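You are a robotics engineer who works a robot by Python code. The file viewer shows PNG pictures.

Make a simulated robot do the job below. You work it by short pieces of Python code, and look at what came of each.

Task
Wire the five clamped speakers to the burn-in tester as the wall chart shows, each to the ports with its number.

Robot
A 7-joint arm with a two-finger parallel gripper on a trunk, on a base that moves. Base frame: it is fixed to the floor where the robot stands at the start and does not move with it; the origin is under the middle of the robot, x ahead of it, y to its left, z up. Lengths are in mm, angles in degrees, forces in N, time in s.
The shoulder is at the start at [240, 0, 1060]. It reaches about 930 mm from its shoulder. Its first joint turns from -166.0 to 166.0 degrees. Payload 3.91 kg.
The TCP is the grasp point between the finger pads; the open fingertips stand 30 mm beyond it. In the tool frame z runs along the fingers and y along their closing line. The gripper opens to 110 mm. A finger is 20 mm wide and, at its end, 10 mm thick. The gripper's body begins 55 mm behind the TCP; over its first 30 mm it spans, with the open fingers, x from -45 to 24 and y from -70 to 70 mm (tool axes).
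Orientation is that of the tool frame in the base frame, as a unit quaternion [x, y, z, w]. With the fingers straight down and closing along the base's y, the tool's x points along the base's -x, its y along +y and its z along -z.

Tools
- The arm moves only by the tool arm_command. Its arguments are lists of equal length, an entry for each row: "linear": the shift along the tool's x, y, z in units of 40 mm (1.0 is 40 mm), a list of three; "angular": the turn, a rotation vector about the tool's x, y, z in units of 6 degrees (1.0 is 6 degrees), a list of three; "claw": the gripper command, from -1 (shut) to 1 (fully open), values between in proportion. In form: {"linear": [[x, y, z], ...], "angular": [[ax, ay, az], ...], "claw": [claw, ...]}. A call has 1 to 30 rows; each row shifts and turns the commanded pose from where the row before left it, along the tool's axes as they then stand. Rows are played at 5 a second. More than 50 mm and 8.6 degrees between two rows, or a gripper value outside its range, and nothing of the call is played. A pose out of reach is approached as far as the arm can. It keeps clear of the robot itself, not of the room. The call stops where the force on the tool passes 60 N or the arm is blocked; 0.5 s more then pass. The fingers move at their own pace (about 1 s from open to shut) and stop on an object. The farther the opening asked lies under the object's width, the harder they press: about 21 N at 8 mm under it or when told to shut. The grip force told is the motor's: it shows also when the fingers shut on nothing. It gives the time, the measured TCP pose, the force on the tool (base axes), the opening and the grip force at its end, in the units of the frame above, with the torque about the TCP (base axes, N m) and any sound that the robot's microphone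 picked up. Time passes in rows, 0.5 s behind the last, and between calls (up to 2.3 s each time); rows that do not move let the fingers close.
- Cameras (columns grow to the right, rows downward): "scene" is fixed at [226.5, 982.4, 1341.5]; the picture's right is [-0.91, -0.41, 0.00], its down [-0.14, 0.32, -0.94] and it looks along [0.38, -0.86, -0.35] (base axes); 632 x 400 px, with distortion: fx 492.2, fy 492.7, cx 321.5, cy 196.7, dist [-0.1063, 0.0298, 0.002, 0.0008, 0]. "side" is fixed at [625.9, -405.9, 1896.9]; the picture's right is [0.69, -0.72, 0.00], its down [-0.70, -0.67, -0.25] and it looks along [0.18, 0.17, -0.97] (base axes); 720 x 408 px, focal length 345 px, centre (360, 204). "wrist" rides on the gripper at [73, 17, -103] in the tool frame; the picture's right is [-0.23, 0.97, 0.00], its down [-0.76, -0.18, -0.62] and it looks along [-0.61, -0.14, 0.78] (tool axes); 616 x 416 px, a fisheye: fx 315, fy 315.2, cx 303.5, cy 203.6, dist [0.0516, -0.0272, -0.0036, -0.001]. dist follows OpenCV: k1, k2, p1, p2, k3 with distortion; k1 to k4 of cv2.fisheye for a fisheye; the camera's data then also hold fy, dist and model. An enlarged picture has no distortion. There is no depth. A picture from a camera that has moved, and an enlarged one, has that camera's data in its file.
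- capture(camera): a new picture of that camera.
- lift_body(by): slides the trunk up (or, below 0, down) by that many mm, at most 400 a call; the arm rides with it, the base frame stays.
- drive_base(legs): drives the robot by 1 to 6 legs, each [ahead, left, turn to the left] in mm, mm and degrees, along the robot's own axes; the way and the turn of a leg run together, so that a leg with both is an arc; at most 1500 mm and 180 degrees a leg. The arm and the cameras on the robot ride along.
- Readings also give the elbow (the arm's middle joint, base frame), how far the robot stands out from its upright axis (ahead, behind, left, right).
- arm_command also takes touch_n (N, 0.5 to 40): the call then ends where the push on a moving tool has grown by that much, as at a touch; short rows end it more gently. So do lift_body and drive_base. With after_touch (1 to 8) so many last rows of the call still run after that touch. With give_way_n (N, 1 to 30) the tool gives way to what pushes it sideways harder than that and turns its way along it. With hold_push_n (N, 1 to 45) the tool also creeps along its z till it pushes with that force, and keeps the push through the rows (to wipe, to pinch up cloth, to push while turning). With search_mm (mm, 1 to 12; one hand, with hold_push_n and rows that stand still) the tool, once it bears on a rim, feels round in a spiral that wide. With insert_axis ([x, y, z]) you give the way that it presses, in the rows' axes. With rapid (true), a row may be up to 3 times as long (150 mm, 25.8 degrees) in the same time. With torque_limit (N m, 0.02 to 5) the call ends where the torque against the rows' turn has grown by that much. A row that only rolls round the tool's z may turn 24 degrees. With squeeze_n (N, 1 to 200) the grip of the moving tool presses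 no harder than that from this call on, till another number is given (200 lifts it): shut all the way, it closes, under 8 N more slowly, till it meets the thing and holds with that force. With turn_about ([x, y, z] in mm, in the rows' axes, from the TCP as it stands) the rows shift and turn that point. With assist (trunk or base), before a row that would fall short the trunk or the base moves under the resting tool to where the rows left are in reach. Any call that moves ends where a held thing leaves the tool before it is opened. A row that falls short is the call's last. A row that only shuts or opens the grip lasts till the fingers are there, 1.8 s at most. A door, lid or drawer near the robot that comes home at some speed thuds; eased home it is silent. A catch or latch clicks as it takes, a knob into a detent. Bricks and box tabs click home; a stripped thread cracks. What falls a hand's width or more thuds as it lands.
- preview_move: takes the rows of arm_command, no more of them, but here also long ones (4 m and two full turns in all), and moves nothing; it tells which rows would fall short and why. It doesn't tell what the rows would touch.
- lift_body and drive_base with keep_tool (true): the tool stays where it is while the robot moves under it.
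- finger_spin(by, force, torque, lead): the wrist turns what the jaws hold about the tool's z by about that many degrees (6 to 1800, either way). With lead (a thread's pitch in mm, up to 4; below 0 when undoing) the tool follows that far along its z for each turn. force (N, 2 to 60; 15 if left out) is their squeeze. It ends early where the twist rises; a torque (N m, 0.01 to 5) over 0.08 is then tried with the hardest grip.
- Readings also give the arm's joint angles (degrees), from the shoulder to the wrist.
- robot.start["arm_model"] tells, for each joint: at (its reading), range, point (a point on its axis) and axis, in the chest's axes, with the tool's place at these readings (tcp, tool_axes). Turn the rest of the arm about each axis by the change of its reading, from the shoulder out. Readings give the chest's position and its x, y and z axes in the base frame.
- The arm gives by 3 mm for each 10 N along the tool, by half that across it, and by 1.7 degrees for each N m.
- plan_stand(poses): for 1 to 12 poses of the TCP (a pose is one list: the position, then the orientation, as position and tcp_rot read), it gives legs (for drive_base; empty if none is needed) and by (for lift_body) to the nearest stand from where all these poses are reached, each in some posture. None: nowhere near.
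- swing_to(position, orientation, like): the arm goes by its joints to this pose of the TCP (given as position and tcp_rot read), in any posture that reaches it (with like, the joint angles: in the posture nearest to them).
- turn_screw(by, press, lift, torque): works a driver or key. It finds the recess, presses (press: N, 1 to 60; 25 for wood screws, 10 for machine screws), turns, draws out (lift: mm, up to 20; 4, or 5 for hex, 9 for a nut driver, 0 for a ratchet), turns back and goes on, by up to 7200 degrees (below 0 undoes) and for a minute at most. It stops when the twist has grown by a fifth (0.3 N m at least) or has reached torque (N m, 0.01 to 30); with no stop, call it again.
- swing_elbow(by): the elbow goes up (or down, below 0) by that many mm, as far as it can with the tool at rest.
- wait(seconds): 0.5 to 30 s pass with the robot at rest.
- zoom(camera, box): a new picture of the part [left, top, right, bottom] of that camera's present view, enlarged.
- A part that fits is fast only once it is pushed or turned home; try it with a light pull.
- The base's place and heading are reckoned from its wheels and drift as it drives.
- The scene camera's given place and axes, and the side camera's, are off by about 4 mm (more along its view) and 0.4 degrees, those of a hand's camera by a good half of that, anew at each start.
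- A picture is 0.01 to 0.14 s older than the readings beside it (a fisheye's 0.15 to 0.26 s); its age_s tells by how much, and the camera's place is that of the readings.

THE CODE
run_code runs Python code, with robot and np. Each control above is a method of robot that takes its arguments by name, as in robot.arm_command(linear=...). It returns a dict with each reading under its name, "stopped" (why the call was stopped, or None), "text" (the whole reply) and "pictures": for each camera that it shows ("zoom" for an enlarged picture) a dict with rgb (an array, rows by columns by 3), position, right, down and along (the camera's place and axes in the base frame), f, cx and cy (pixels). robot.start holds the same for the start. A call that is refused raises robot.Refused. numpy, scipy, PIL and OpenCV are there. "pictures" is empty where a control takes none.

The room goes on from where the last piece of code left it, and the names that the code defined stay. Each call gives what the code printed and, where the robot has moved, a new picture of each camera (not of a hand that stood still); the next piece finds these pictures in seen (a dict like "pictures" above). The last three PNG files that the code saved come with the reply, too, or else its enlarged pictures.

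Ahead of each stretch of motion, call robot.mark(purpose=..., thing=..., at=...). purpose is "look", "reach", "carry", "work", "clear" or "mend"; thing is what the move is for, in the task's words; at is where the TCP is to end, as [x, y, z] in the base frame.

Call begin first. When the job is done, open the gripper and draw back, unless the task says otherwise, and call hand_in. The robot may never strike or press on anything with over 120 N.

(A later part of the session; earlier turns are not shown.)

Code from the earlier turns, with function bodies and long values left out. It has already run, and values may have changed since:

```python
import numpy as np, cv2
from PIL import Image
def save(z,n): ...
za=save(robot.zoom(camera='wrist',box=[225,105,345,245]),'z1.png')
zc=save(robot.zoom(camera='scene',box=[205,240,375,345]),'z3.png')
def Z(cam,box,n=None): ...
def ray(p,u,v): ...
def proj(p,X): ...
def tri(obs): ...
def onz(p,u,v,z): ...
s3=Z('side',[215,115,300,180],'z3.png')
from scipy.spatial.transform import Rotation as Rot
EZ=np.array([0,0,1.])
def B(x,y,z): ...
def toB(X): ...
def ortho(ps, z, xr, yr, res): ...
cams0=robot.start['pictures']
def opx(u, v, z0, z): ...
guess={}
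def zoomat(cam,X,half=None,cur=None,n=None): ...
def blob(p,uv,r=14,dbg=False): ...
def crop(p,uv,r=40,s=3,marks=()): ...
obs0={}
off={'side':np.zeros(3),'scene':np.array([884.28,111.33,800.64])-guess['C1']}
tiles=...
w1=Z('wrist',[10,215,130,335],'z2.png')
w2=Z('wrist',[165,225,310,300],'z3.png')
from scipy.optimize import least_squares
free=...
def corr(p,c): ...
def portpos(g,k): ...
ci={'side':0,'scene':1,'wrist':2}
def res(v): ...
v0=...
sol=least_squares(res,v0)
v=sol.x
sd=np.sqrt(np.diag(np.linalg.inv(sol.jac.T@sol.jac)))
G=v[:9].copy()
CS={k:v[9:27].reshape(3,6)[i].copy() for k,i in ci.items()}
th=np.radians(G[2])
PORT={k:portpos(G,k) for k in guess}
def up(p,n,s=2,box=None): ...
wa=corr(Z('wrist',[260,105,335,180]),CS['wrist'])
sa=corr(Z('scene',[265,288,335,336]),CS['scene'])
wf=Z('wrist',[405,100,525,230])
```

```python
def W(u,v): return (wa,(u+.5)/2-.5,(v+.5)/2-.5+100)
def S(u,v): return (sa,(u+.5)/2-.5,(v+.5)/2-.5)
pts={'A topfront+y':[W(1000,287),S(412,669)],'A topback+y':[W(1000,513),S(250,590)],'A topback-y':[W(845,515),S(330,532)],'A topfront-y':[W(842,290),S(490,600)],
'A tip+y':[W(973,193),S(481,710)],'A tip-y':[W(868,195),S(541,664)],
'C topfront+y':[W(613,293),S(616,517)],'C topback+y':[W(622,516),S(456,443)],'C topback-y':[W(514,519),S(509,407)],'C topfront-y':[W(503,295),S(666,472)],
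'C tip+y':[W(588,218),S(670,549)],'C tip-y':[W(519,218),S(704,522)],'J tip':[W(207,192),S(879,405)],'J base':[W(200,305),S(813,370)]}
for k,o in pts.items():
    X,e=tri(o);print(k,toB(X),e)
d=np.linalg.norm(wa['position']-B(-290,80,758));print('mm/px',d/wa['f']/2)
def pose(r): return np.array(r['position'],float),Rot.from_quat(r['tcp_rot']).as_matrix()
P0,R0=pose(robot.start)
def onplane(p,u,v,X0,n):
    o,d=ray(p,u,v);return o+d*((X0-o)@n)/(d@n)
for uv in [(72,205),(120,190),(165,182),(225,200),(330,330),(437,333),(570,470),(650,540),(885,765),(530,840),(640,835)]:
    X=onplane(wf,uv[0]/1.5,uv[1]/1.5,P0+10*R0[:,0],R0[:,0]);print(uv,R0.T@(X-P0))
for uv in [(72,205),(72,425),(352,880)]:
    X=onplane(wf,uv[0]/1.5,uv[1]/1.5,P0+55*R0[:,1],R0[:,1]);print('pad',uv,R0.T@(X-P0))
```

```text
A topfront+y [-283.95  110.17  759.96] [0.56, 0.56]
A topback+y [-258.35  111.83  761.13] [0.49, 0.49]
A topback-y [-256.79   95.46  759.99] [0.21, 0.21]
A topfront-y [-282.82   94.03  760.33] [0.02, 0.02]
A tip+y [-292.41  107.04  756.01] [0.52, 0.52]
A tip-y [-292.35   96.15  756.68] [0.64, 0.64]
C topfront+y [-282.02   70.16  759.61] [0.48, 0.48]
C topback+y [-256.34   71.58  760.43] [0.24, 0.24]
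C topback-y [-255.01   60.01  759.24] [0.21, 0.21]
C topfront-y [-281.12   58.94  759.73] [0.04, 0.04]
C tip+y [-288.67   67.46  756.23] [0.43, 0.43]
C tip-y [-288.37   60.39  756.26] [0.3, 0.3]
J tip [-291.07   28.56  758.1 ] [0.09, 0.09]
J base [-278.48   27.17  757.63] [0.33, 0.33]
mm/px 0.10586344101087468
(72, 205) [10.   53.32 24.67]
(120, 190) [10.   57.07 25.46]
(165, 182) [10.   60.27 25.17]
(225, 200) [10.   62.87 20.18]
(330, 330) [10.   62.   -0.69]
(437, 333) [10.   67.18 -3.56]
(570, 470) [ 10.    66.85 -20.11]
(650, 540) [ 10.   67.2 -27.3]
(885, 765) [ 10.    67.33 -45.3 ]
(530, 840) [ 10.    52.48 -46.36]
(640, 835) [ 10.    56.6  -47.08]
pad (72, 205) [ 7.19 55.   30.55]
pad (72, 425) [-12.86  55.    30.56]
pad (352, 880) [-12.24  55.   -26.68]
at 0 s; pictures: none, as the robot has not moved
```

```python
AM=robot.start['arm_model'];q_at=np.array(AM['at']);qr=np.array(AM['range']);AP=np.array(AM['point']);AA=np.array(AM['axis']);AA/=np.linalg.norm(AA,axis=1)[:,None]
TA=Rot.from_matrix(np.array(AM['tool_axes']).T).as_matrix()
def fk(q,chest):
    R=np.eye(3);t=np.zeros(3);pts=[];ax=[]
    for i in range(7):
        pts.append(R@AP[i]+t+chest);ax.append(R@AA[i])
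        Ri=Rot.from_rotvec(AA[i]*np.radians(q[i]-q_at[i])).as_matrix()
        t=t+R@(AP[i]-Ri@AP[i]);R=R@Ri
    return R@np.array(AM['tcp'])+t+chest,R@TA,np.array(pts),np.array(ax)
def ik(P,R,q0,chest,n=60):
    q=np.array(q0,float)
    for it in range(n):
        p,r,pts,ax=fk(q,chest)
        e=np.r_[(P-p)/300,Rot.from_matrix(R@r.T).as_rotvec()]
        if np.linalg.norm(e)<1e-4: break
        J=np.vstack([np.cross(ax,p-pts).T/300,ax.T])
        w=np.ones(7)
        for _ in range(3):
            dq=w*((J*w).T@np.linalg.solve((J*w)@(J*w).T+1e-4*np.eye(6),e))
            dq=np.degrees(dq);dq*=min(1,15/np.abs(dq).max())
            bad=((q+dq<qr[:,0])|(q+dq>qr[:,1]))&(w>0)
            if not bad.any():break
            w[bad]=0
        q=np.clip(q+dq,qr[:,0],qr[:,1])
    return q,np.linalg.norm(e)
def Rz(a): return Rot.from_euler('z',a,degrees=True).as_matrix()
def Rtool(yaw,pitch):
    # pitch>0: fingers point away from the robot (+ex) ; yaw relative to bench
    return Rz(G[2]+yaw)@Rot.from_euler('y',-pitch,degrees=True).as_matrix()@np.diag([-1.,1,-1])
print(Rtool(0,45))
chest=np.array(robot.start['chest position']);q0=np.array(robot.start['joint angles'])
rng=np.random.default_rng(0)
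def sols(P,R,chest,N=40):
    out=[]
    for i in range(N):
        q,e=ik(P,R,rng.uniform(qr[:,0],qr[:,1]),chest)
        if e<1e-3: out.append(q)
    return out
def margin(q): return np.minimum(q-qr[:,0],qr[:,1]-q).min()
for name,P,R in [('pick1',B(-250,100,781),Rtool(0,-45)),('pick10',B(-260,-690,781),Rtool(-5,-45)),('ins1',PORT['C1']+[-21,5,35],Rtool(0,45)),('spk1',PORT['U1']+[-21,5,35],Rtool(0,45))]:
    print(name,P)
    ss=sols(P,R,chest);ss.sort(key=lambda q:-margin(q))
    for q in ss[:5]: print('  ',np.round(q),round(margin(q)),np.round(fk(q,chest)[2][3]))
    q,e=ik(P,R,q0,chest);print('  from start',np.round(q),e,np.round(fk(q,chest)[2][3]))
```

```text
[[-0.68  0.25  0.68]
 [ 0.18  0.97 -0.18]
 [-0.71  0.   -0.71]]
pick1 [662.28 240.79 781.  ]
code11:21: RuntimeWarning: divide by zero encountered in scalar divide
  dq=np.degrees(dq);dq*=min(1,15/np.abs(dq).max())
   [  15.   92. -115.   75.  -38.   85. -118.] 30 [ 596.  -60. 1062.]
   [  13.   95. -119.   75.  -34.   83. -121.] 28 [ 597.  -53. 1076.]
   [  16.   88. -109.   75.  136.  -88.   65.] 27 [ 594.  -69. 1039.]
   [  17.   85. -105.   75.  132.  -90.   67.] 25 [ 592.  -74. 1022.]
   [  18.   65.  -78.   75.  -73.  108. -103.] 7 [564. -68. 916.]
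  from start [  19.   73.  -89.   75.  -63.  100. -106.] 1.3960779601658458e-07 [578. -78. 959.]
pick10 [ 451.97 -520.76  781.  ]
   [ 35.  87. 111.  50.  39.  94. 121.] 21 [ 517. -231. 1030.]
   [ 33.  82. 100.  50.  50.  98. 117.] 17 [ 518. -224. 1005.]
   [ 33.  82.  99.  50.  51.  98. 117.] 17 [ 518. -223. 1003.]
   [ 33.  80.  95.  50.  54. 100. 116.] 15 [ 518. -222.  994.]
   [ 33.  80.  95.  50.  55. 100. 116.] 15 [ 518. -221.  993.]
  from start [  92.   88. -107.   75.  -87.  115. -167.] 0.2987808031858222 [ 261. -361. 1041.]
ins1 [866.07 117.5  836.72]
   [-55.  42.  52. 100. -41. -78.   3.] 37 [410. 197. 810.]
   [ 33.  74. -89. 100.  30. -86.  81.] 29 [ 549. -161.  965.]
   [-67.  92. 103. 100. 113.  36. 148.] 24 [ 413.  317. 1064.]
   [ 14.  38. -43. 100.  -5. -95.  42.] 20 [481. -36. 795.]
   [ 24.  46. -59. 100.   5. -95.  53.] 20 [502. -83. 826.]
  from start [  32.   91. -102.  100. -138.   77.  -86.] 2.3206771559498916e-05 [ 564. -160. 1059.]
spk1 [978.47  67.81 961.54]
   [-45.  77.  66.  76. -62. -65. -12.] 47 [515. 225. 997.]
   [-42.  72.  58.  76. -56. -70.  -9.] 45 [520. 210. 971.]
   [-46.  81.  71.  76. -66. -62. -13.] 43 [ 513.  233. 1015.]
   [-41.  71.  55.  76. -54. -72.  -7.] 43 [522. 203. 962.]
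   [-39.  68.  51.  76. -51. -74.  -5.] 41 [525. 193. 949.]
  from start [  28.   94.  -88.   76. -128.   73. -112.] 1.8932286104435917e-06 [ 572. -140. 1087.]
at 0 s; pictures: none, as the robot has not moved
```

```python
import warnings;warnings.filterwarnings('ignore')
def ikm(P,R,q0,chest,n=25):
    q,e=ik(P,R,q0,chest)
    mid=qr.mean(1);half=(qr[:,1]-qr[:,0])/2
    for i in range(n):
        p,r,pts,ax=fk(q,chest)
        J=np.vstack([np.cross(ax,p-pts).T/300,ax.T]);nv=np.linalg.svd(J)[2][-1]
        m=np.minimum(q-qr[:,0],qr[:,1]-q)+3
        g=-np.sign(q-mid)/m**3
        s=g@nv
        q2,e2=ik(P,R,np.clip(q+np.sign(s)*nv*4*(1-i/n),qr[:,0],qr[:,1]),chest,10)
        if e2<max(e,1e-3): q,e=q2,e2
    return q,e
picks={'1':(B(-255,100,781),-3),'2':(B(-250,-90,781),8),'3':(B(-280,-250,781),4),'4':(B(-240,-400,781),0),'5':(B(-275,-570,781),8),'6':(B(-270,-680,781),-5)}
for dz in (0,100):
  for br,qs in (('R',[15,92,-115,75,-38,85,-118]),('L',[-15,92,115,75,38,85,118])):
    ch=chest+[0,0,dz];print('dz',dz,br)
    q=np.array(qs,float)
    for k,(P,yw) in picks.items():
        q,e=ikm(P,Rtool(yw,-45),q,ch)
        s='%s %s e%.2f m%d'%(k,np.round(q).astype(int),e,margin(q))
        kk=min(int(k),5)
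        for nm,PP,yy in (('C',PORT['C%d'%kk]+[-21,5,35],0),('A',PORT['A%d'%kk]+[-21,5,35],45)):
            q2=q.copy();worst=0
            for t in np.linspace(0,1,9)[1:]:
                q2,e2=ikm(P+(PP-P)*t+[0,0,60*np.sin(np.pi*t)],Rtool(yw+(yy-yw)*t,-45+90*t),q2,ch,4);worst=max(worst,e2)
            s+=' | %s %s e%.2f m%d'%(nm,np.round(q2).astype(int),worst,margin(q2))
        print('  ',s)
```

```text
dz 0 R
   1 [  19   85 -104   78  -48   88 -110] e0.00 m27 | C [  31   93 -104  100 -136   75  -84] e0.00 m27 | A [  43  101  -97   77  -84   41 -171] e0.11 m0
   2 [  40   93 -113   95  -51   92 -126] e0.00 m22 | C [  53   91 -103  113 -140   70  -92] e0.00 m23 | A [  76   94  -84   89  -99   46 -164] e0.82 m8
   3 [  64   96 -116  108  -57   94 -134] e0.00 m21 | C [  74   86 -100  117 -140   63 -109] e0.00 m23 | A [  85   95  -88   97  -97   44 -167] e0.90 m5
   4 [  73  100 -121   94  -60   99 -154] e0.00 m15 | C [  90   83  -97  112 -132   52 -130] e0.00 m32 | A [ 115  100  -98   95  -83   37 -168] e1.58 m4
   5 [  91   90 -109   91  -86  115 -169] e0.10 m0 | C [  96   95 -106   98 -109   31 -149] e0.22 m22 | A [ 118   37  -66   87 -101  108 -168] e2.16 m3
   6 [  93   89 -108   75  -87  115 -169] e0.25 m0 | C [  96   95 -106   98 -109   31 -149] e0.35 m22 | A [ 140   86  -81  100 -100   50 -168] e2.16 m3
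dz 0 L
   1 [-60  89 109  88  83 114 161] e0.20 m0 | C [-66  93 104 100 113  34 147] e0.17 m25 | A [-35  95  89  76 129  79 105] e0.00 m29
   2 [-46  99 119  95  57  98 147] e0.00 m17 | C [-59  83  97 113 133  53 128] e0.00 m30 | A [-24  97  92  80 128  87  92] e0.00 m26
   3 [-36  94 114 108  55  92 127] e0.00 m23 | C [-43  87 100 117 141  64 107] e0.00 m23 | A [ -7 101  97  74 122  91  83] e0.00 m23
   4 [-12  91 111  94  50  91 121] e0.00 m24 | C [-21  92 103 112 140  71  91] e0.00 m24 | A [ 13 101 103  57 118  93  81] e0.00 m21
   5 [  5  82 102  86  52  85 102] e0.00 m30 | C [  0  92 104  98 136  76  85] e0.00 m27 | A [ 46  95 104  10 121  89  95] e0.07 m7
   6 [ 31  86 108  57  42  93 118] e0.00 m22 | C [  0  93 104  98 136  76  84] e0.00 m28 | A [ 47  94 103   8 122  88  95] e0.07 m5
dz 100 R
   1 [  16   75 -107   68  -56   86 -116] e0.00 m28 | C [  26   90 -117   94 -142   67  -74] e0.00 m21 | A [  40   93 -103   76  -90   34 -172] e0.00 m0
   2 [  38   81 -117   87  -61   90 -130] e0.00 m24 | C [  49   87 -115  107 -151   64  -83] e0.00 m13 | A [  58   98 -106   85  -90   28 -171] e0.16 m0
   3 [  62   84 -121  100  -68   91 -136] e0.00 m23 | C [  71   82 -112  111 -153   55 -100] e0.00 m11 | A [  49  116 -146   74 -158  -30  -86] e0.92 m1
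   4 [  71   87 -123   85  -70   97 -155] e0.00 m17 | C [  90   73 -104  106 -144   47 -130] e0.00 m20 | A [  57  109 -146   57 -163  -46  -88] e1.11 m0
   5 [  86   84 -119   84  -90  105 -170] e0.12 m2 | C [  93   87 -114   93 -122   25 -143] e0.24 m29 | A [  59   96 -146   27 -162  -65  -94] e1.64 m0
   6 [  89   83 -116   70  -90  105 -170] e0.26 m2 | C [  92   88 -115   93 -122   24 -142] e0.48 m30 | A [  59   95 -145   27 -163  -66  -93] e0.74 m0
dz 100 L
   1 [-59  93 125  76  75  99 163] e0.44 m9 | C [-64  85 112  94 125  28 141] e0.53 m30 | A [-35  91 100  76 132  70  97] e0.01 m32
   2 [-44  86 122  87  67  95 149] e0.00 m19 | C [-59  73 105 107 145  48 127] e0.00 m18 | A [-23  93 102  80 131  80  85] e0.00 m31
   3 [-34  82 119 100  66  89 129] e0.00 m25 | C [-40  82 112 111 153  57  98] e0.00 m11 | A [ -6  94 105  74 126  86  77] e0.00 m29
   4 [-10  80 114  85  59  89 125] e0.00 m26 | C [-17  88 115 106 150  64  82] e0.00 m14 | A [ 14  94 108  57 121  87  75] e0.00 m27
   5 [  8  73 105  77  59  83 108] e0.00 m32 | C [  5  90 116  93 141  67  75] e0.00 m22 | A [ 45  89 121  13 106  81  87] e0.05 m10
   6 [ 36  76 108  44  49  92 125] e0.00 m22 | C [  5  90 117  93 141  67  74] e0.00 m22 | A [ 46  87 103  10 123  83  89] e0.07 m7
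at 0 s; pictures: none, as the robot has not moved
```

```python
for dz in (0,100):
  for br,qs,tl in (('R',[15,92,-115,75,-38,85,-118],38),('R',[15,92,-115,75,-38,85,-118],30),('Rflip',[16,88,-109,75,136,-88,65],45),('Rflip',[16,88,-109,75,136,-88,65],38)):
    ch=chest+[0,0,dz];print('dz',dz,br,tl)
    q=np.array(qs,float)
    for k,(P,yw) in picks.items():
        q,e=ikm(P,Rtool(yw,-tl),q,ch)
        s='%s %s e%.2f m%d'%(k,np.round(q).astype(int),e,margin(q))
        kk=min(int(k),5)
        for nm,PP,yy in (('C',PORT['C%d'%kk]+[-21,5,35],0),('A',PORT['A%d'%kk]+[-21,5,35],0)):
            q2=q.copy();worst=0
            for t in np.linspace(0,1,9)[1:]:
                q2,e2=ikm(P+(PP-P)*t+[0,0,60*np.sin(np.pi*t)],Rtool(yw+(yy-yw)*t,-tl+90*t),q2,ch,4);worst=max(worst,e2)
            s+=' | %s %s e%.2f m%d'%(nm,np.round(q2).astype(int),worst,margin(q2))
        if k in '1456': print('  ',s)
print(toB([0,0,0]),toB([240,0,0]))
```

```text
dz 0 R 38
   1 [  20   85 -102   83  -56   86 -105] e0.00 m29 | C [  29   97 -110  102 -142   74  -75] e0.00 m21 | A [  34   95  -91   84 -135   70 -105] e0.00 m29
   4 [  78   99 -116   99  -65   96 -151] e0.00 m18 | C [  93   78  -97  114 -142   50 -128] e0.00 m21 | A [  78   92  -89   87 -114   45 -145] e0.00 m26
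   5 [  95   88 -105   96  -89  113 -166] e0.13 m2 | C [  98   92 -106  101 -122   27 -141] e0.34 m30 | A [  84   90  -85   70  -99   42 -171] e0.49 m1
   6 [  96   87 -104   80  -90  112 -166] e0.26 m2 | C [  99   91 -105  101 -122   27 -142] e0.60 m29 | A [  83  104 -106   70  -79   28 -171] e0.64 m1
dz 0 R 30
   1 [  22   85 -100   88  -64   84 -100] e0.00 m31 | C [  27   99 -116  104 -151   76  -67] e0.00 m13 | A [  35   98  -98   88 -142   66  -95] e0.00 m21
   4 [  83   97 -111  104  -72   93 -148] e0.00 m21 | C [  96   67  -95  116 -153   48 -132] e0.00 m10 | A [  81   90  -89   91 -126   39 -138] e0.00 m34
   5 [ 107  102 -110   97  -79   95 -163] e0.47 m8 | C [ 102   82 -102  102 -135   25 -140] e0.45 m29 | A [  84   97  -98   74  -89   24 -171] e0.57 m1
   6 [ 112  100 -111   78  -76   97 -163] e0.72 m8 | C [ 102   83 -102  102 -135   25 -139] e0.68 m28 | A [  84   96  -98   74  -90   25 -171] e0.71 m1
dz 0 Rflip 45
   1 [  20   82 -100   78  127  -91   73] e0.00 m24 | C [ 33  81 -94 100  35 -83  86] e0.00 m31 | A [ 31  86 -78  80  44 -79  62] e0.00 m36
   4 [  72  101 -122   94  122  -98   25] e0.00 m16 | C [ 90  61 -82 112  42 -68  32] e0.00 m35 | A [ 71  75 -65  83  56 -69  19] e0.00 m45
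   5 [  82  103 -127   86  109 -100    0] e0.00 m14 | C [ 95  58 -73  98  54 -64   8] e0.00 m48 | A [ 73  76 -58  64  65 -66  -3] e0.00 m47
   6 [  79   97 -132   57  112 -105  -13] e0.00 m10 | C [ 95  59 -73  98  54 -64   8] e0.00 m48 | A [ 73  77 -60  64  66 -65  -3] e0.00 m47
dz 0 Rflip 38
   1 [ 21  83 -99  83 121 -88  76] e0.00 m27 | C [ 34  78 -95 102  26 -84  88] e0.00 m31 | A [ 33  83 -78  84  35 -77  65] e0.00 m37
   4 [  77  100 -117   99  116  -95   28] e0.00 m19 | C [ 93  56 -83 114  35 -63  31] e0.00 m32 | A [ 72  70 -63  87  50 -65  19] e0.00 m50
   5 [  88  102 -121   90  105  -97    2] e0.00 m17 | C [ 97  52 -71 101  49 -60   5] e0.00 m46 | A [ 74  70 -54  70  59 -62  -4] e0.00 m53
   6 [  85   98 -126   63  109 -100  -10] e0.00 m14 | C [ 97  52 -71 101  50 -60   5] e0.00 m46 | A [ 74  71 -54  70  60 -62  -4] e0.00 m53
dz 100 R 38
   1 [  18   75 -105   75  -64   83 -110] e0.00 m32 | C [  24   92 -122   96 -149   68  -66] e0.00 m14 | A [  32   93 -104   83 -139   62  -94] e0.00 m24
   4 [  75   87 -120   91  -75   94 -152] e0.00 m19 | C [  94   64 -102  108 -154   45 -132] e0.00 m10 | A [  78   87  -98   86 -124   37 -138] e0.00 m33
   5 [ 100   85 -109   84  -95  105 -167] e0.46 m4 | C [  97   80 -110   94 -134   23 -140] e0.38 m29 | A [  83   88  -98   69  -97   29 -171] e0.46 m1
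   6 [ 101   85 -111   65  -90  104 -167] e0.60 m5 | C [  97   80 -110   94 -134   23 -140] e0.51 m29 | A [  79  101 -118   69  -77   16 -171] e0.55 m1
dz 100 R 30
   1 [  20   75 -104   81  -73   80 -104] e0.00 m34 | C [  20   94 -129   97 -156   71  -55] e0.00 m8 | A [  31   96 -111   86 -148   60  -82] e0.00 m15
   4 [  81   86 -117   98  -82   90 -149] e0.00 m22 | C [ 100   51  -99  108 -162   42 -142] e0.00 m2 | A [  80   80  -94   89 -139   34 -134] e0.00 m25
   5 [ 109   81 -103   91 -100  105 -164] e0.51 m7 | C [ 102   69 -104   95 -143   22 -145] e0.50 m21 | A [  81   93 -110   72  -93   13 -167] e0.55 m5
   6 [ 114   80  -99   70  -99  106 -164] e0.83 m7 | C [ 102   69 -104   95 -143   22 -146] e0.71 m21 | A [  81   93 -110   72  -93   13 -167] e0.75 m5
dz 100 Rflip 45
   1 [  17   72 -103   68  120  -88   66] e0.00 m26 | C [ 33  69 -98  94  23 -78  86] e0.00 m36 | A [ 32  77 -82  79  36 -73  65] e0.00 m41
   4 [  70   88 -125   85  112  -96   25] e0.00 m19 | C [ 93  50 -88 106  33 -60  27] e0.00 m40 | A [ 72  66 -69  82  49 -63  18] e0.00 m52
   5 [  81   89 -128   77   99  -98    0] e0.00 m16 | C [ 96  48 -75  93  47 -58   1] e0.00 m54 | A [ 73  67 -60  64  59 -60  -6] e0.00 m55
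   6 [  76   83 -129   44  102 -102  -16] e0.00 m12 | C [ 96  48 -75  93  47 -58   0] e0.00 m54 | A [ 73  67 -60  64  59 -59  -6] e0.00 m55
dz 100 Rflip 38
   1 [  19   73 -102   75  113  -85   71] e0.00 m29 | C [  33   67 -100   96   14  -79   89] e0.00 m36 | A [ 33  75 -83  83  26 -72  69] e0.00 m43
   4 [  75   88 -121   91  106  -92   28] e0.00 m22 | C [ 96  43 -88 108  27 -55  23] e0.00 m39 | A [ 74  60 -66  86  42 -58  17] e0.00 m56
   5 [  86   89 -123   83   96  -95    2] e0.00 m20 | C [ 98  42 -73  94  45 -52  -4] e0.00 m52 | A [ 75  62 -56  68  56 -55  -8] e0.00 m60
   6 [  83   85 -123   53   99  -98  -11] e0.00 m17 | C [ 98  41 -72  94  44 -53  -5] e0.00 m52 | A [ 74  61 -54  68  55 -56  -8] e0.00 m59
[-829.41 -301.1     0.  ] [-597.28 -240.15    0.  ]
at 0 s; pictures: none, as the robot has not moved
```

```python
ZT=751.7
DIM={'A':dict(w=18,t=9,L=28,m=9.5,mw=12,mt=4.5),'C':dict(w=13,t=8,L=28,m=7,mw=8.3,mt=2.6),'J':dict(w=12,t=12,L=28,m=13.5,mw=3.5,mt=3.5)}
def grasp_pose(Fxy,yaw,sP=-18.5,clear=1.0,tilt=45):
    # Fxy: front-face centre of the body (base x,y); yaw: bench yaw of the tail direction
    R=Rtool(yaw,-tilt); s=-Rz(G[2]+yaw)[:,0]
    Pc=np.array([Fxy[0],Fxy[1],ZT+clear])+sP*s
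    return Pc-R@np.array([-10,0,30.]),R
F=B(-284.4,102.0,0);yw=np.degrees(np.arctan2(1.55,25.8));print(yw)
Pg,Rg=grasp_pose(F,yw);Ppre=Pg-Rg[:,2]*45+[0,0,35]
print(Pg,Ppre)
qg,e=ikm(Ppre,Rg,[16,88,-109,75,136,-88,65],chest);print(qg,e)
for t in np.linspace(0,1,11):
    p,r,pts,ax=fk(q0+(qg-q0)*t,chest);d=(Ppre-P0)/np.linalg.norm(Ppre-P0)
    print(np.round(p),np.round(toB(p)),round(np.linalg.norm(np.cross(p-P0,d))),np.round(pts[3]),np.round(pts[5]))
import inspect
print([m for m in dir(robot) if not m.startswith('_')])
```

```text
3.4380559430629765
[661.53 245.08 780.98] [692.74 238.86 847.8 ]
[  13.87   91.76 -103.75   68.47  137.15  -98.32   63.53] 7.346315061036848e-05
[ 492.  259. 1099.] [-420.   74. 1099.] 2 [ 565.  -80. 1199.] [ 492.  259. 1304.]
[ 440.  317. 1114.] [-484.  117. 1114.] 61 [ 570.  -77. 1186.] [ 535.  268. 1288.]
[ 431.  379. 1171.] [-508.  175. 1171.] 113 [ 576.  -75. 1173.] [ 578.  274. 1268.]
[ 489.  435. 1231.] [-467.  244. 1231.] 188 [ 580.  -72. 1160.] [ 620.  278. 1243.]
[ 603.  471. 1252.] [-366.  307. 1252.] 278 [ 584.  -69. 1147.] [ 660.  278. 1214.]
[ 732.  475. 1210.] [-242.  344. 1210.] 339 [ 588.  -67. 1133.] [ 698.  275. 1181.]
[ 829.  445. 1111.] [-141.  340. 1111.] 336 [ 591.  -64. 1119.] [ 732.  268. 1146.]
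[862. 393. 989.] [-95. 298. 989.] 269 [ 594.  -61. 1106.] [ 763.  258. 1109.]
[830. 333. 889.] [-111.  232.  889.] 165 [ 595.  -58. 1092.] [ 791.  245. 1070.]
[761. 281. 840.] [-165.  164.  840.] 66 [ 597.  -56. 1078.] [ 815.  229. 1031.]
[693. 239. 848.] [-220.  106.  848.] 0 [ 598.  -53. 1064.] [835. 210. 993.]
['Refused', 'start']
at 0 s; pictures: none, as the robot has not moved
```

```python
def show(r):
    P,R=pose(r)
    print('t',r['t'],'stop',r['stopped'],'B',toB(P),'yaw/pitch/roll',ypr(R),'F',r['contact_force'],'w',r['gripper_width'],r['gripper_force'],'q',np.round(r['joint angles']).astype(int))
def ypr(R):
    e=Rot.from_matrix(Rz(-G[2])@R@np.diag([-1.,1,-1])).as_euler('ZYX',degrees=True);return np.array([e[0],-e[1],e[2]])
Ps=Pg+[0,0,150];Rs=Rtool(yw,-30)
qs,e=ikm(Ps,Rs,qg,chest);print(qs,e)
robot.mark(purpose='reach',thing='white lead 1, USB-A plug',at=[float(x) for x in Pg])
try:
    r=robot.swing_to(position=[float(x) for x in Ps],orientation=[float(x) for x in Rot.from_matrix(Rs).as_quat()],like=[float(x) for x in qs]);print(r['text']);show(r);print(toB(Ps),ypr(Rs))
except robot.Refused as ex: print('refused',ex)
```

```text
[ 20.37  98.35 -91.93  87.05 127.81 -94.83  78.59] 7.634263513808031e-05
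t: 4.9
position: [661.5, 244.7, 931.5]
tcp_rot: [0.094, 0.961, 0.025, -0.258]
contact_force: [0.0, 0.1, -0.1]
ft_torque: [-0.01, 0.02, 0.01]
gripper_width: 109.9
gripper_force: 0.2
joint angles: [20.4, 99.7, -93.1, 87.1, 129.2, -94.0, 77.8]
elbow: [586.4, -92.6, 1120.2]
trunk travel left (down, up): [-575.0, 107.0]
robot x, y, heading: [2.1, 2.8, -0.0]
stands out: [822.0, 340.0, 340.0, 340.0]
chest position: [139.8, -0.1, 1061.1]
chest axes: [[1.0, 0.0, 0.0], [0.0, 1.0, 0.0001], [0.0, -0.0001, 1.0]]
t 4.9 stop None B [-251.75  103.58  931.5 ] yaw/pitch/roll [  3.53 -30.05  -0.03] F [0.0, 0.1, -0.1] w 109.9 0.2 q [ 20 100 -93  87 129 -94  78]
[-251.82  103.96  930.98] [  3.44 -30.    -0.  ]
at 5 s; pictures: scene, wrist, side
```

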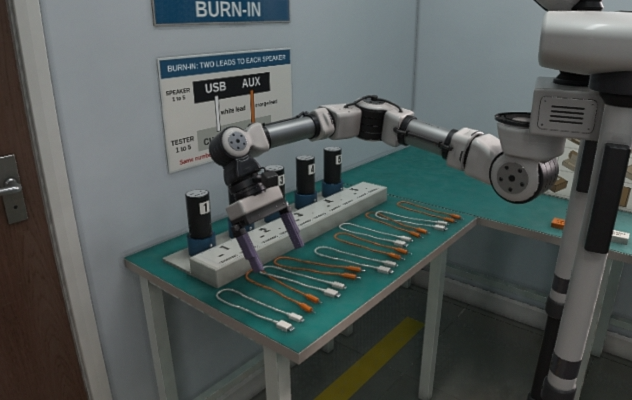

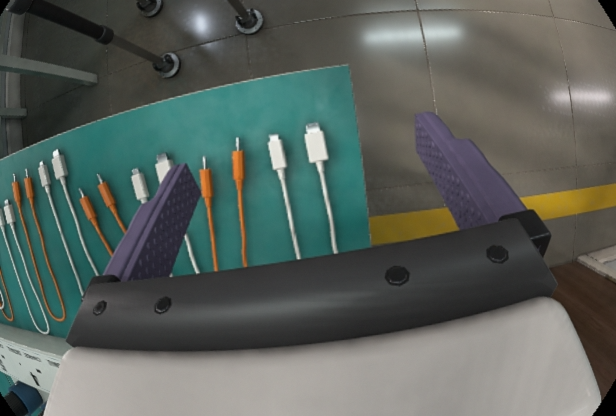

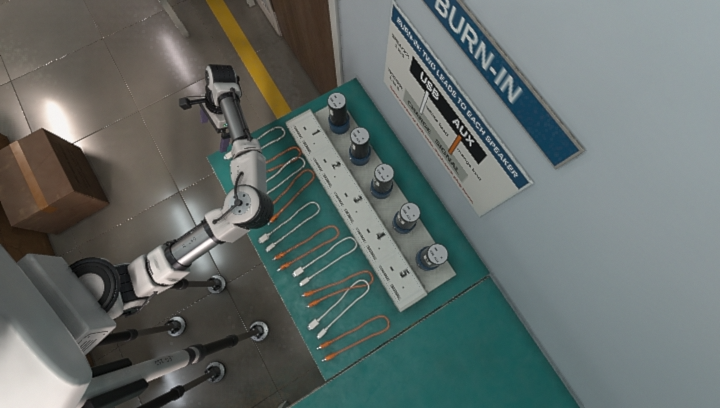

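```python
r1=r;P1,R1=pose(r1)
pw=seen['wrist']
print('cam in tool',R1.T@(pw['position']-P1),R1.T@pw['right'],R1.T@pw['down'],R1.T@pw['along'])
p0=cams0['wrist'];np.set_printoptions(precision=4)
print('cam in tool0',R0.T@(p0['position']-P0),R0.T@p0['right'],R0.T@p0['down'],R0.T@p0['along'])
print('cam in tool1',R1.T@(pw['position']-P1),R1.T@pw['right'],R1.T@pw['down'],R1.T@pw['along'])
np.set_printoptions(precision=2)
fa=Z('wrist',[400,105,470,175]);fb=Z('wrist',[150,150,220,220]);wb=Z('wrist',[225,110,335,220])
def bright(p,n,s=1.5,g=0.55):
    im=(255*(p['rgb']/255.)**g).astype(np.uint8)
    Image.fromarray(cv2.resize(im,None,fx=s,fy=s,interpolation=cv2.INTER_CUBIC)).save(n)
bright(fa,'z1.png');bright(fb,'z2.png');up(wb,'z3.png',2,(0,0,616,450))
```

```text
cam in tool [  72.11   17.8  -102.12] [-0.23  0.97 -0.  ] [-0.76 -0.18 -0.62] [-0.61 -0.14  0.78]
cam in tool0 [  71.    16.8 -102.9] [-0.227   0.9739 -0.001 ] [-0.762  -0.1783 -0.6226] [-0.6065 -0.1406  0.7826]
cam in tool1 [  72.1099   17.7987 -102.1247] [-0.2275  0.9738 -0.0019] [-0.7617 -0.1791 -0.6228] [-0.6068 -0.1403  0.7825]
at 5 s; pictures: z1.png, z2.png, z3.png
```

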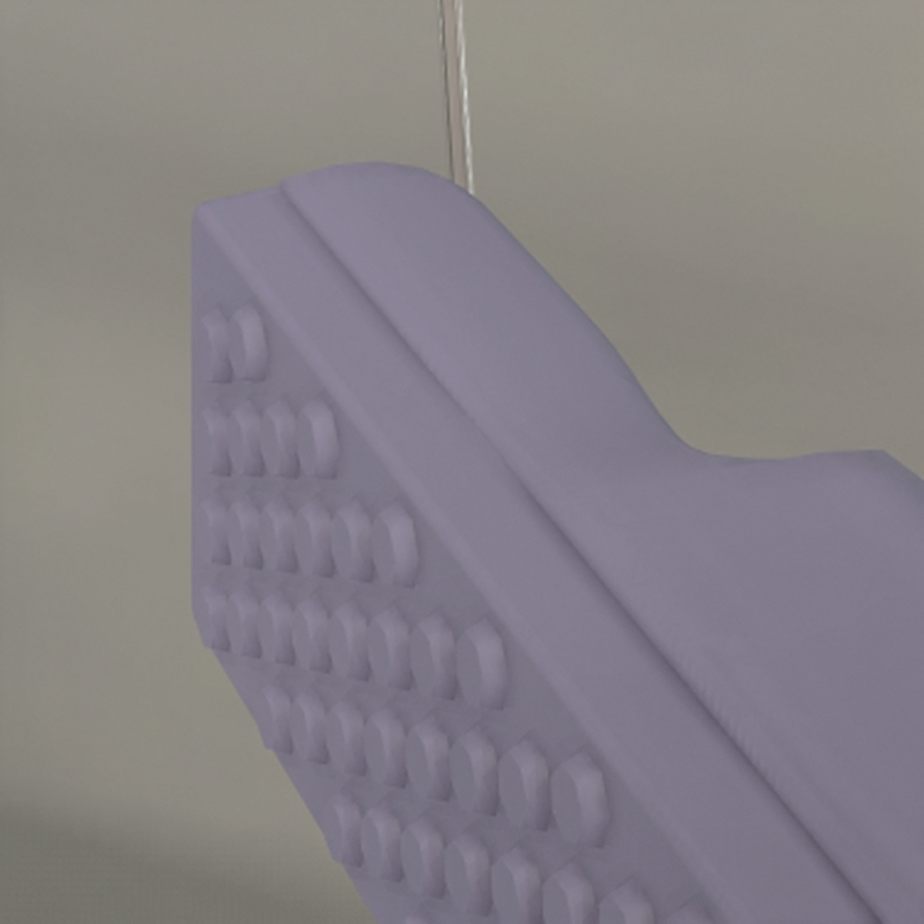

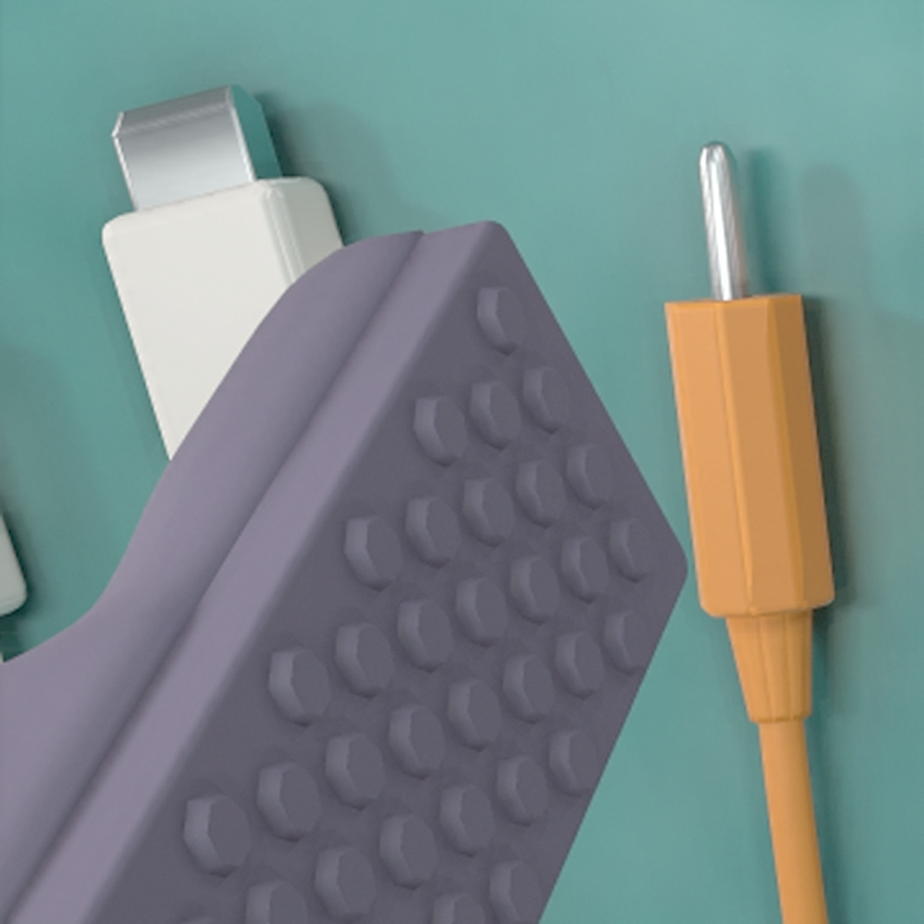

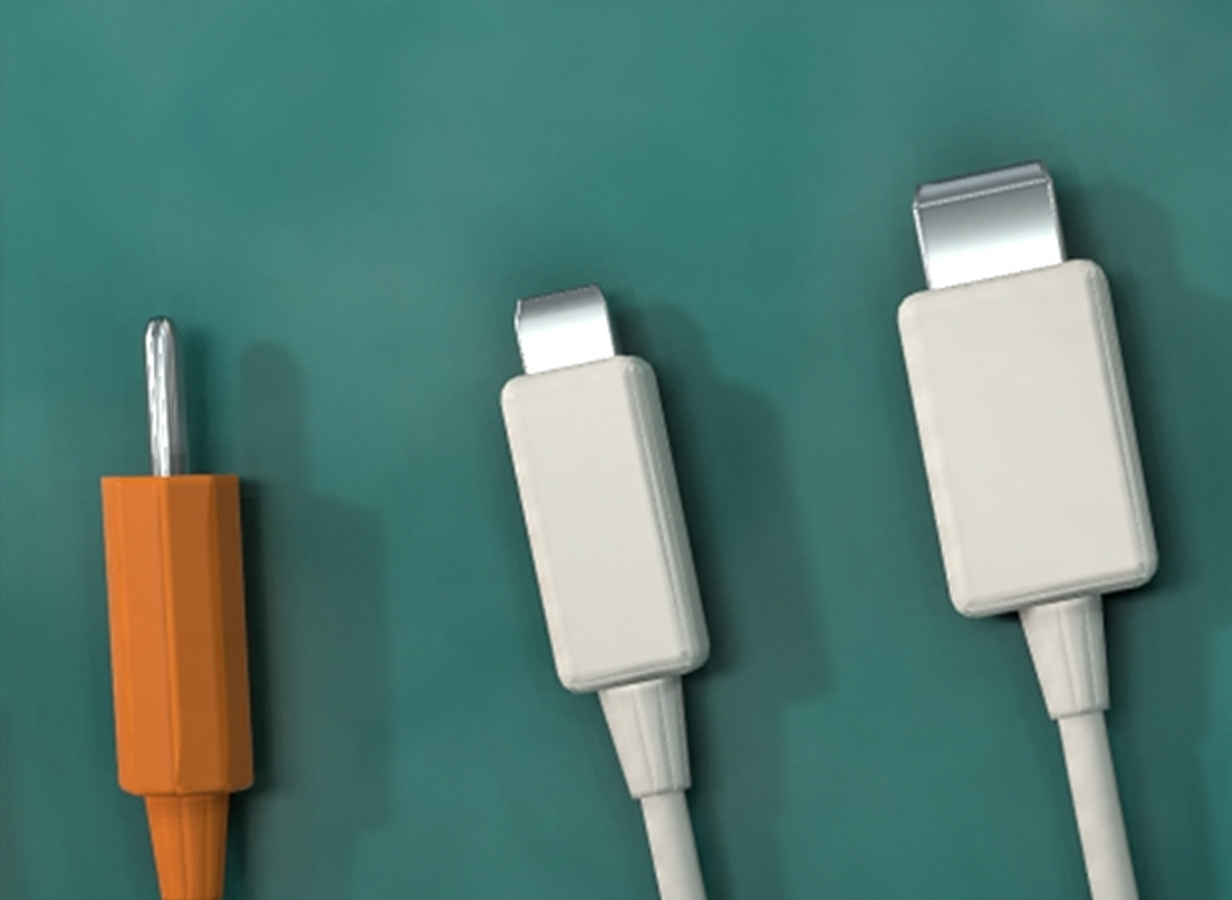

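```python
from scipy.spatial.transform import Slerp
from scipy.interpolate import make_interp_spline
CT=np.array([72.5,17.3,-102.6])
RT0=Rot.from_matrix(np.array([[-0.2272,0.9738,-0.0012],[-0.7618,-0.1786,-0.6227],[-0.6066,-0.1405,0.7826]]).T).as_matrix()
def claw(w): return float(np.clip(2*w/110-1,-1,1))
def rows_from(P,R,poses):
    lin=[];ang=[]
    for Pn,Rn in poses:
        lin.append([float(x) for x in R.T@(Pn-P)/40]);ang.append([float(x) for x in np.degrees(Rot.from_matrix(R.T@Rn).as_rotvec())/6]);P,R=Pn,Rn
    return lin,ang
def path(wps,vmax=38,wmax=7.0,nmin=2,rad=35):
    # wps: list of (P,R); corners rounded, speed ramps at both ends
    Ps=np.array([w[0] for w in wps]);Rs=Rot.from_matrix([w[1] for w in wps])
    c=[max(np.linalg.norm(Ps[i+1]-Ps[i])/vmax,np.degrees((Rs[i].inv()*Rs[i+1]).magnitude())/wmax,1e-3) for i in range(len(wps)-1)]
    T=np.r_[0,np.cumsum(c)];rv=(Rs[0].inv()*Rs).as_rotvec();Y=np.hstack([Ps,rv])
    tt=np.linspace(0,T[-1],600);D=np.stack([np.interp(tt,T,Y[:,j]) for j in range(6)],1)
    for i in range(1,len(wps)-1):
        a=min(rad/vmax,0.48*c[i-1]);b=min(rad/vmax,0.48*c[i])
        A=Y[i]+(Y[i-1]-Y[i])*a/c[i-1];Bq=Y[i]+(Y[i+1]-Y[i])*b/c[i]
        m=(tt>T[i]-a)&(tt<T[i]+b);u=((tt[m]-T[i]+a)/(a+b))[:,None]
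        D[m]=(1-u)**2*A+2*u*(1-u)*Y[i]+u*u*Bq
    ds=np.maximum(np.linalg.norm(np.diff(D[:,:3],axis=0),axis=1)/vmax,np.degrees(np.linalg.norm(np.diff(D[:,3:],axis=0),axis=1))/wmax)
    sC=np.r_[0,np.cumsum(ds+1e-9)];n=nmin
    while True:
        k=np.arange(n);v=np.minimum(1,np.minimum((k+1)/3,(n-k)/3.3))
        if v.sum()>=sC[-1]: break
        n+=1
    s=np.cumsum(v)/v.sum()*sC[-1]
    Dn=np.stack([np.interp(s,sC,D[:,j]) for j in range(6)],1)
    return [(d[:3],(Rs[0]*Rot.from_rotvec(d[3:])).as_matrix()) for d in Dn]
class St: pass
st=St();st.P,st.R=Ps.copy(),Rs.copy();st.w=110;st.r=r1
LOG=[]
def play(poses,ws=None,quiet=False,**kw):
    n=len(poses)
    if ws is None: ws=[st.w]*n
    elif np.isscalar(ws): ws=[ws]*n
    out=None
    for i in range(0,n,30):
        lin,ang=rows_from(st.P,st.R,poses[i:i+30])
        out=robot.arm_command(linear=lin,angular=ang,claw=[claw(w) for w in ws[i:i+30]],**kw)
        st.r=out;P,R=pose(out);st.w=ws[min(i+29,n-1)]
        if out['stopped'] or kw.get('hold_push_n') or kw.get('give_way_n'):
            st.P,st.R=P,R;print('STOP/guarded:',out['stopped']);show(out);LOG.append(out);return out
        st.P,st.R=poses[min(i+29,n-1)]
    LOG.append(out)
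    if not quiet:
        show(out);print('  read-cmd',toB(P)-toB(st.P),np.degrees(Rot.from_matrix(R@st.R.T).as_rotvec()))
    return out
def preview(poses):
    lin,ang=rows_from(st.P,st.R,poses[:30]);t=robot.preview_move(linear=lin,angular=ang,claw=[claw(st.w)]*len(lin))['text'];print(t)
Ppre=Pg+[0,0,35]
ps=path([(st.P,st.R),(Ppre,Rg)],vmax=26);print(len(ps));preview(ps)
r=play(ps,30);print(r['text'])
```

```text
7
every row is in reach
t 6.7 stop None B [-250.71  103.95  816.6 ] yaw/pitch/roll [  3.41 -44.86  -0.32] F [-0.1, 0.1, 0.5] w 30.2 0.0 q [ 17  85 -99  75 129 -96  69]
  read-cmd [ 1.11 -0.    0.62] [-0.25 -0.09  0.2 ]
t: 6.7
position: [662.6, 244.8, 816.6]
tcp_rot: [0.09, 0.92, 0.035, -0.38]
contact_force: [-0.1, 0.1, 0.5]
ft_torque: [-0.03, 0.04, -0.02]
gripper_width: 30.2
gripper_force: 0.0
joint angles: [16.7, 84.9, -99.0, 75.3, 129.2, -96.5, 69.2]
elbow: [593.2, -70.1, 1022.8]
joints allow a turn about the tool's z of: [120.0, -250.0]
trunk travel left (down, up): [-575.0, 107.0]
robot x, y, heading: [2.1, 2.8, -0.0]
stands out: [866.0, 340.0, 340.0, 340.0]
chest position: [139.7, -0.0, 1063.0]
chest axes: [[1.0, 0.0, -0.0002], [0.0, 1.0, -0.0001], [0.0002, 0.0001, 1.0]]
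at 7 s; pictures: scene, wrist, side
```

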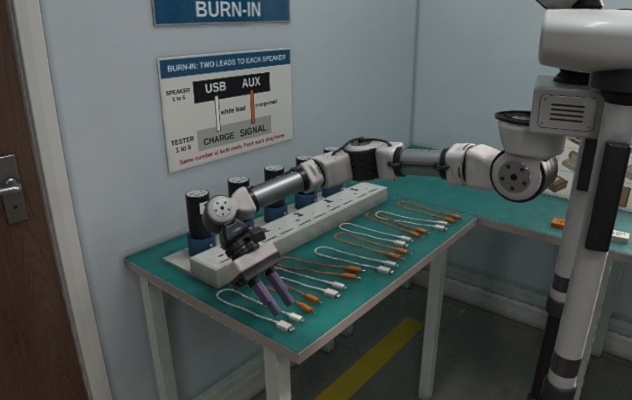

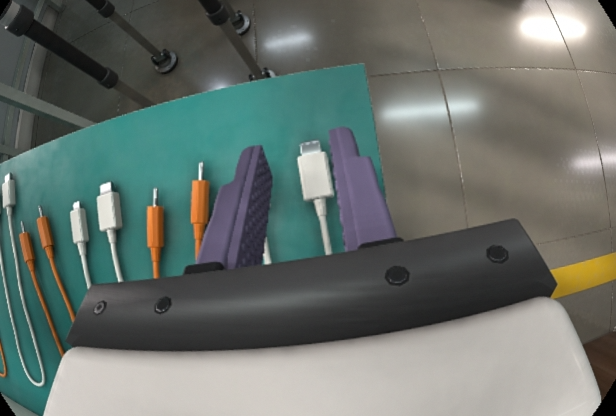

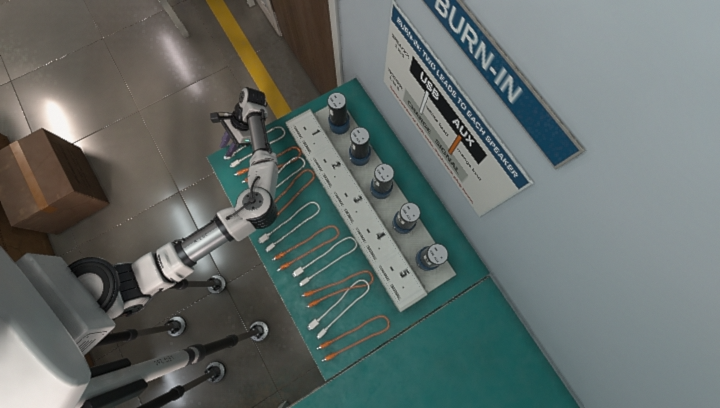

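```python
r2=r;pw=seen['wrist'];P2,R2=pose(r2)
print(R2.T@(pw['position']-P2), 'cam-derived',toB(pw['position']-st.R@CT)-toB(st.P))
wc=Z('wrist',[240,115,360,235]);bright(wc,'z1.png',2,0.8)
sb=Z('scene',[215,225,335,345]);up(sb,'z2.png',2)
```

```text
[  71.89   16.86 -101.94] cam-derived [ 0.71  0.1  -0.3 ]
at 7 s; pictures: z1.png, z2.png
```

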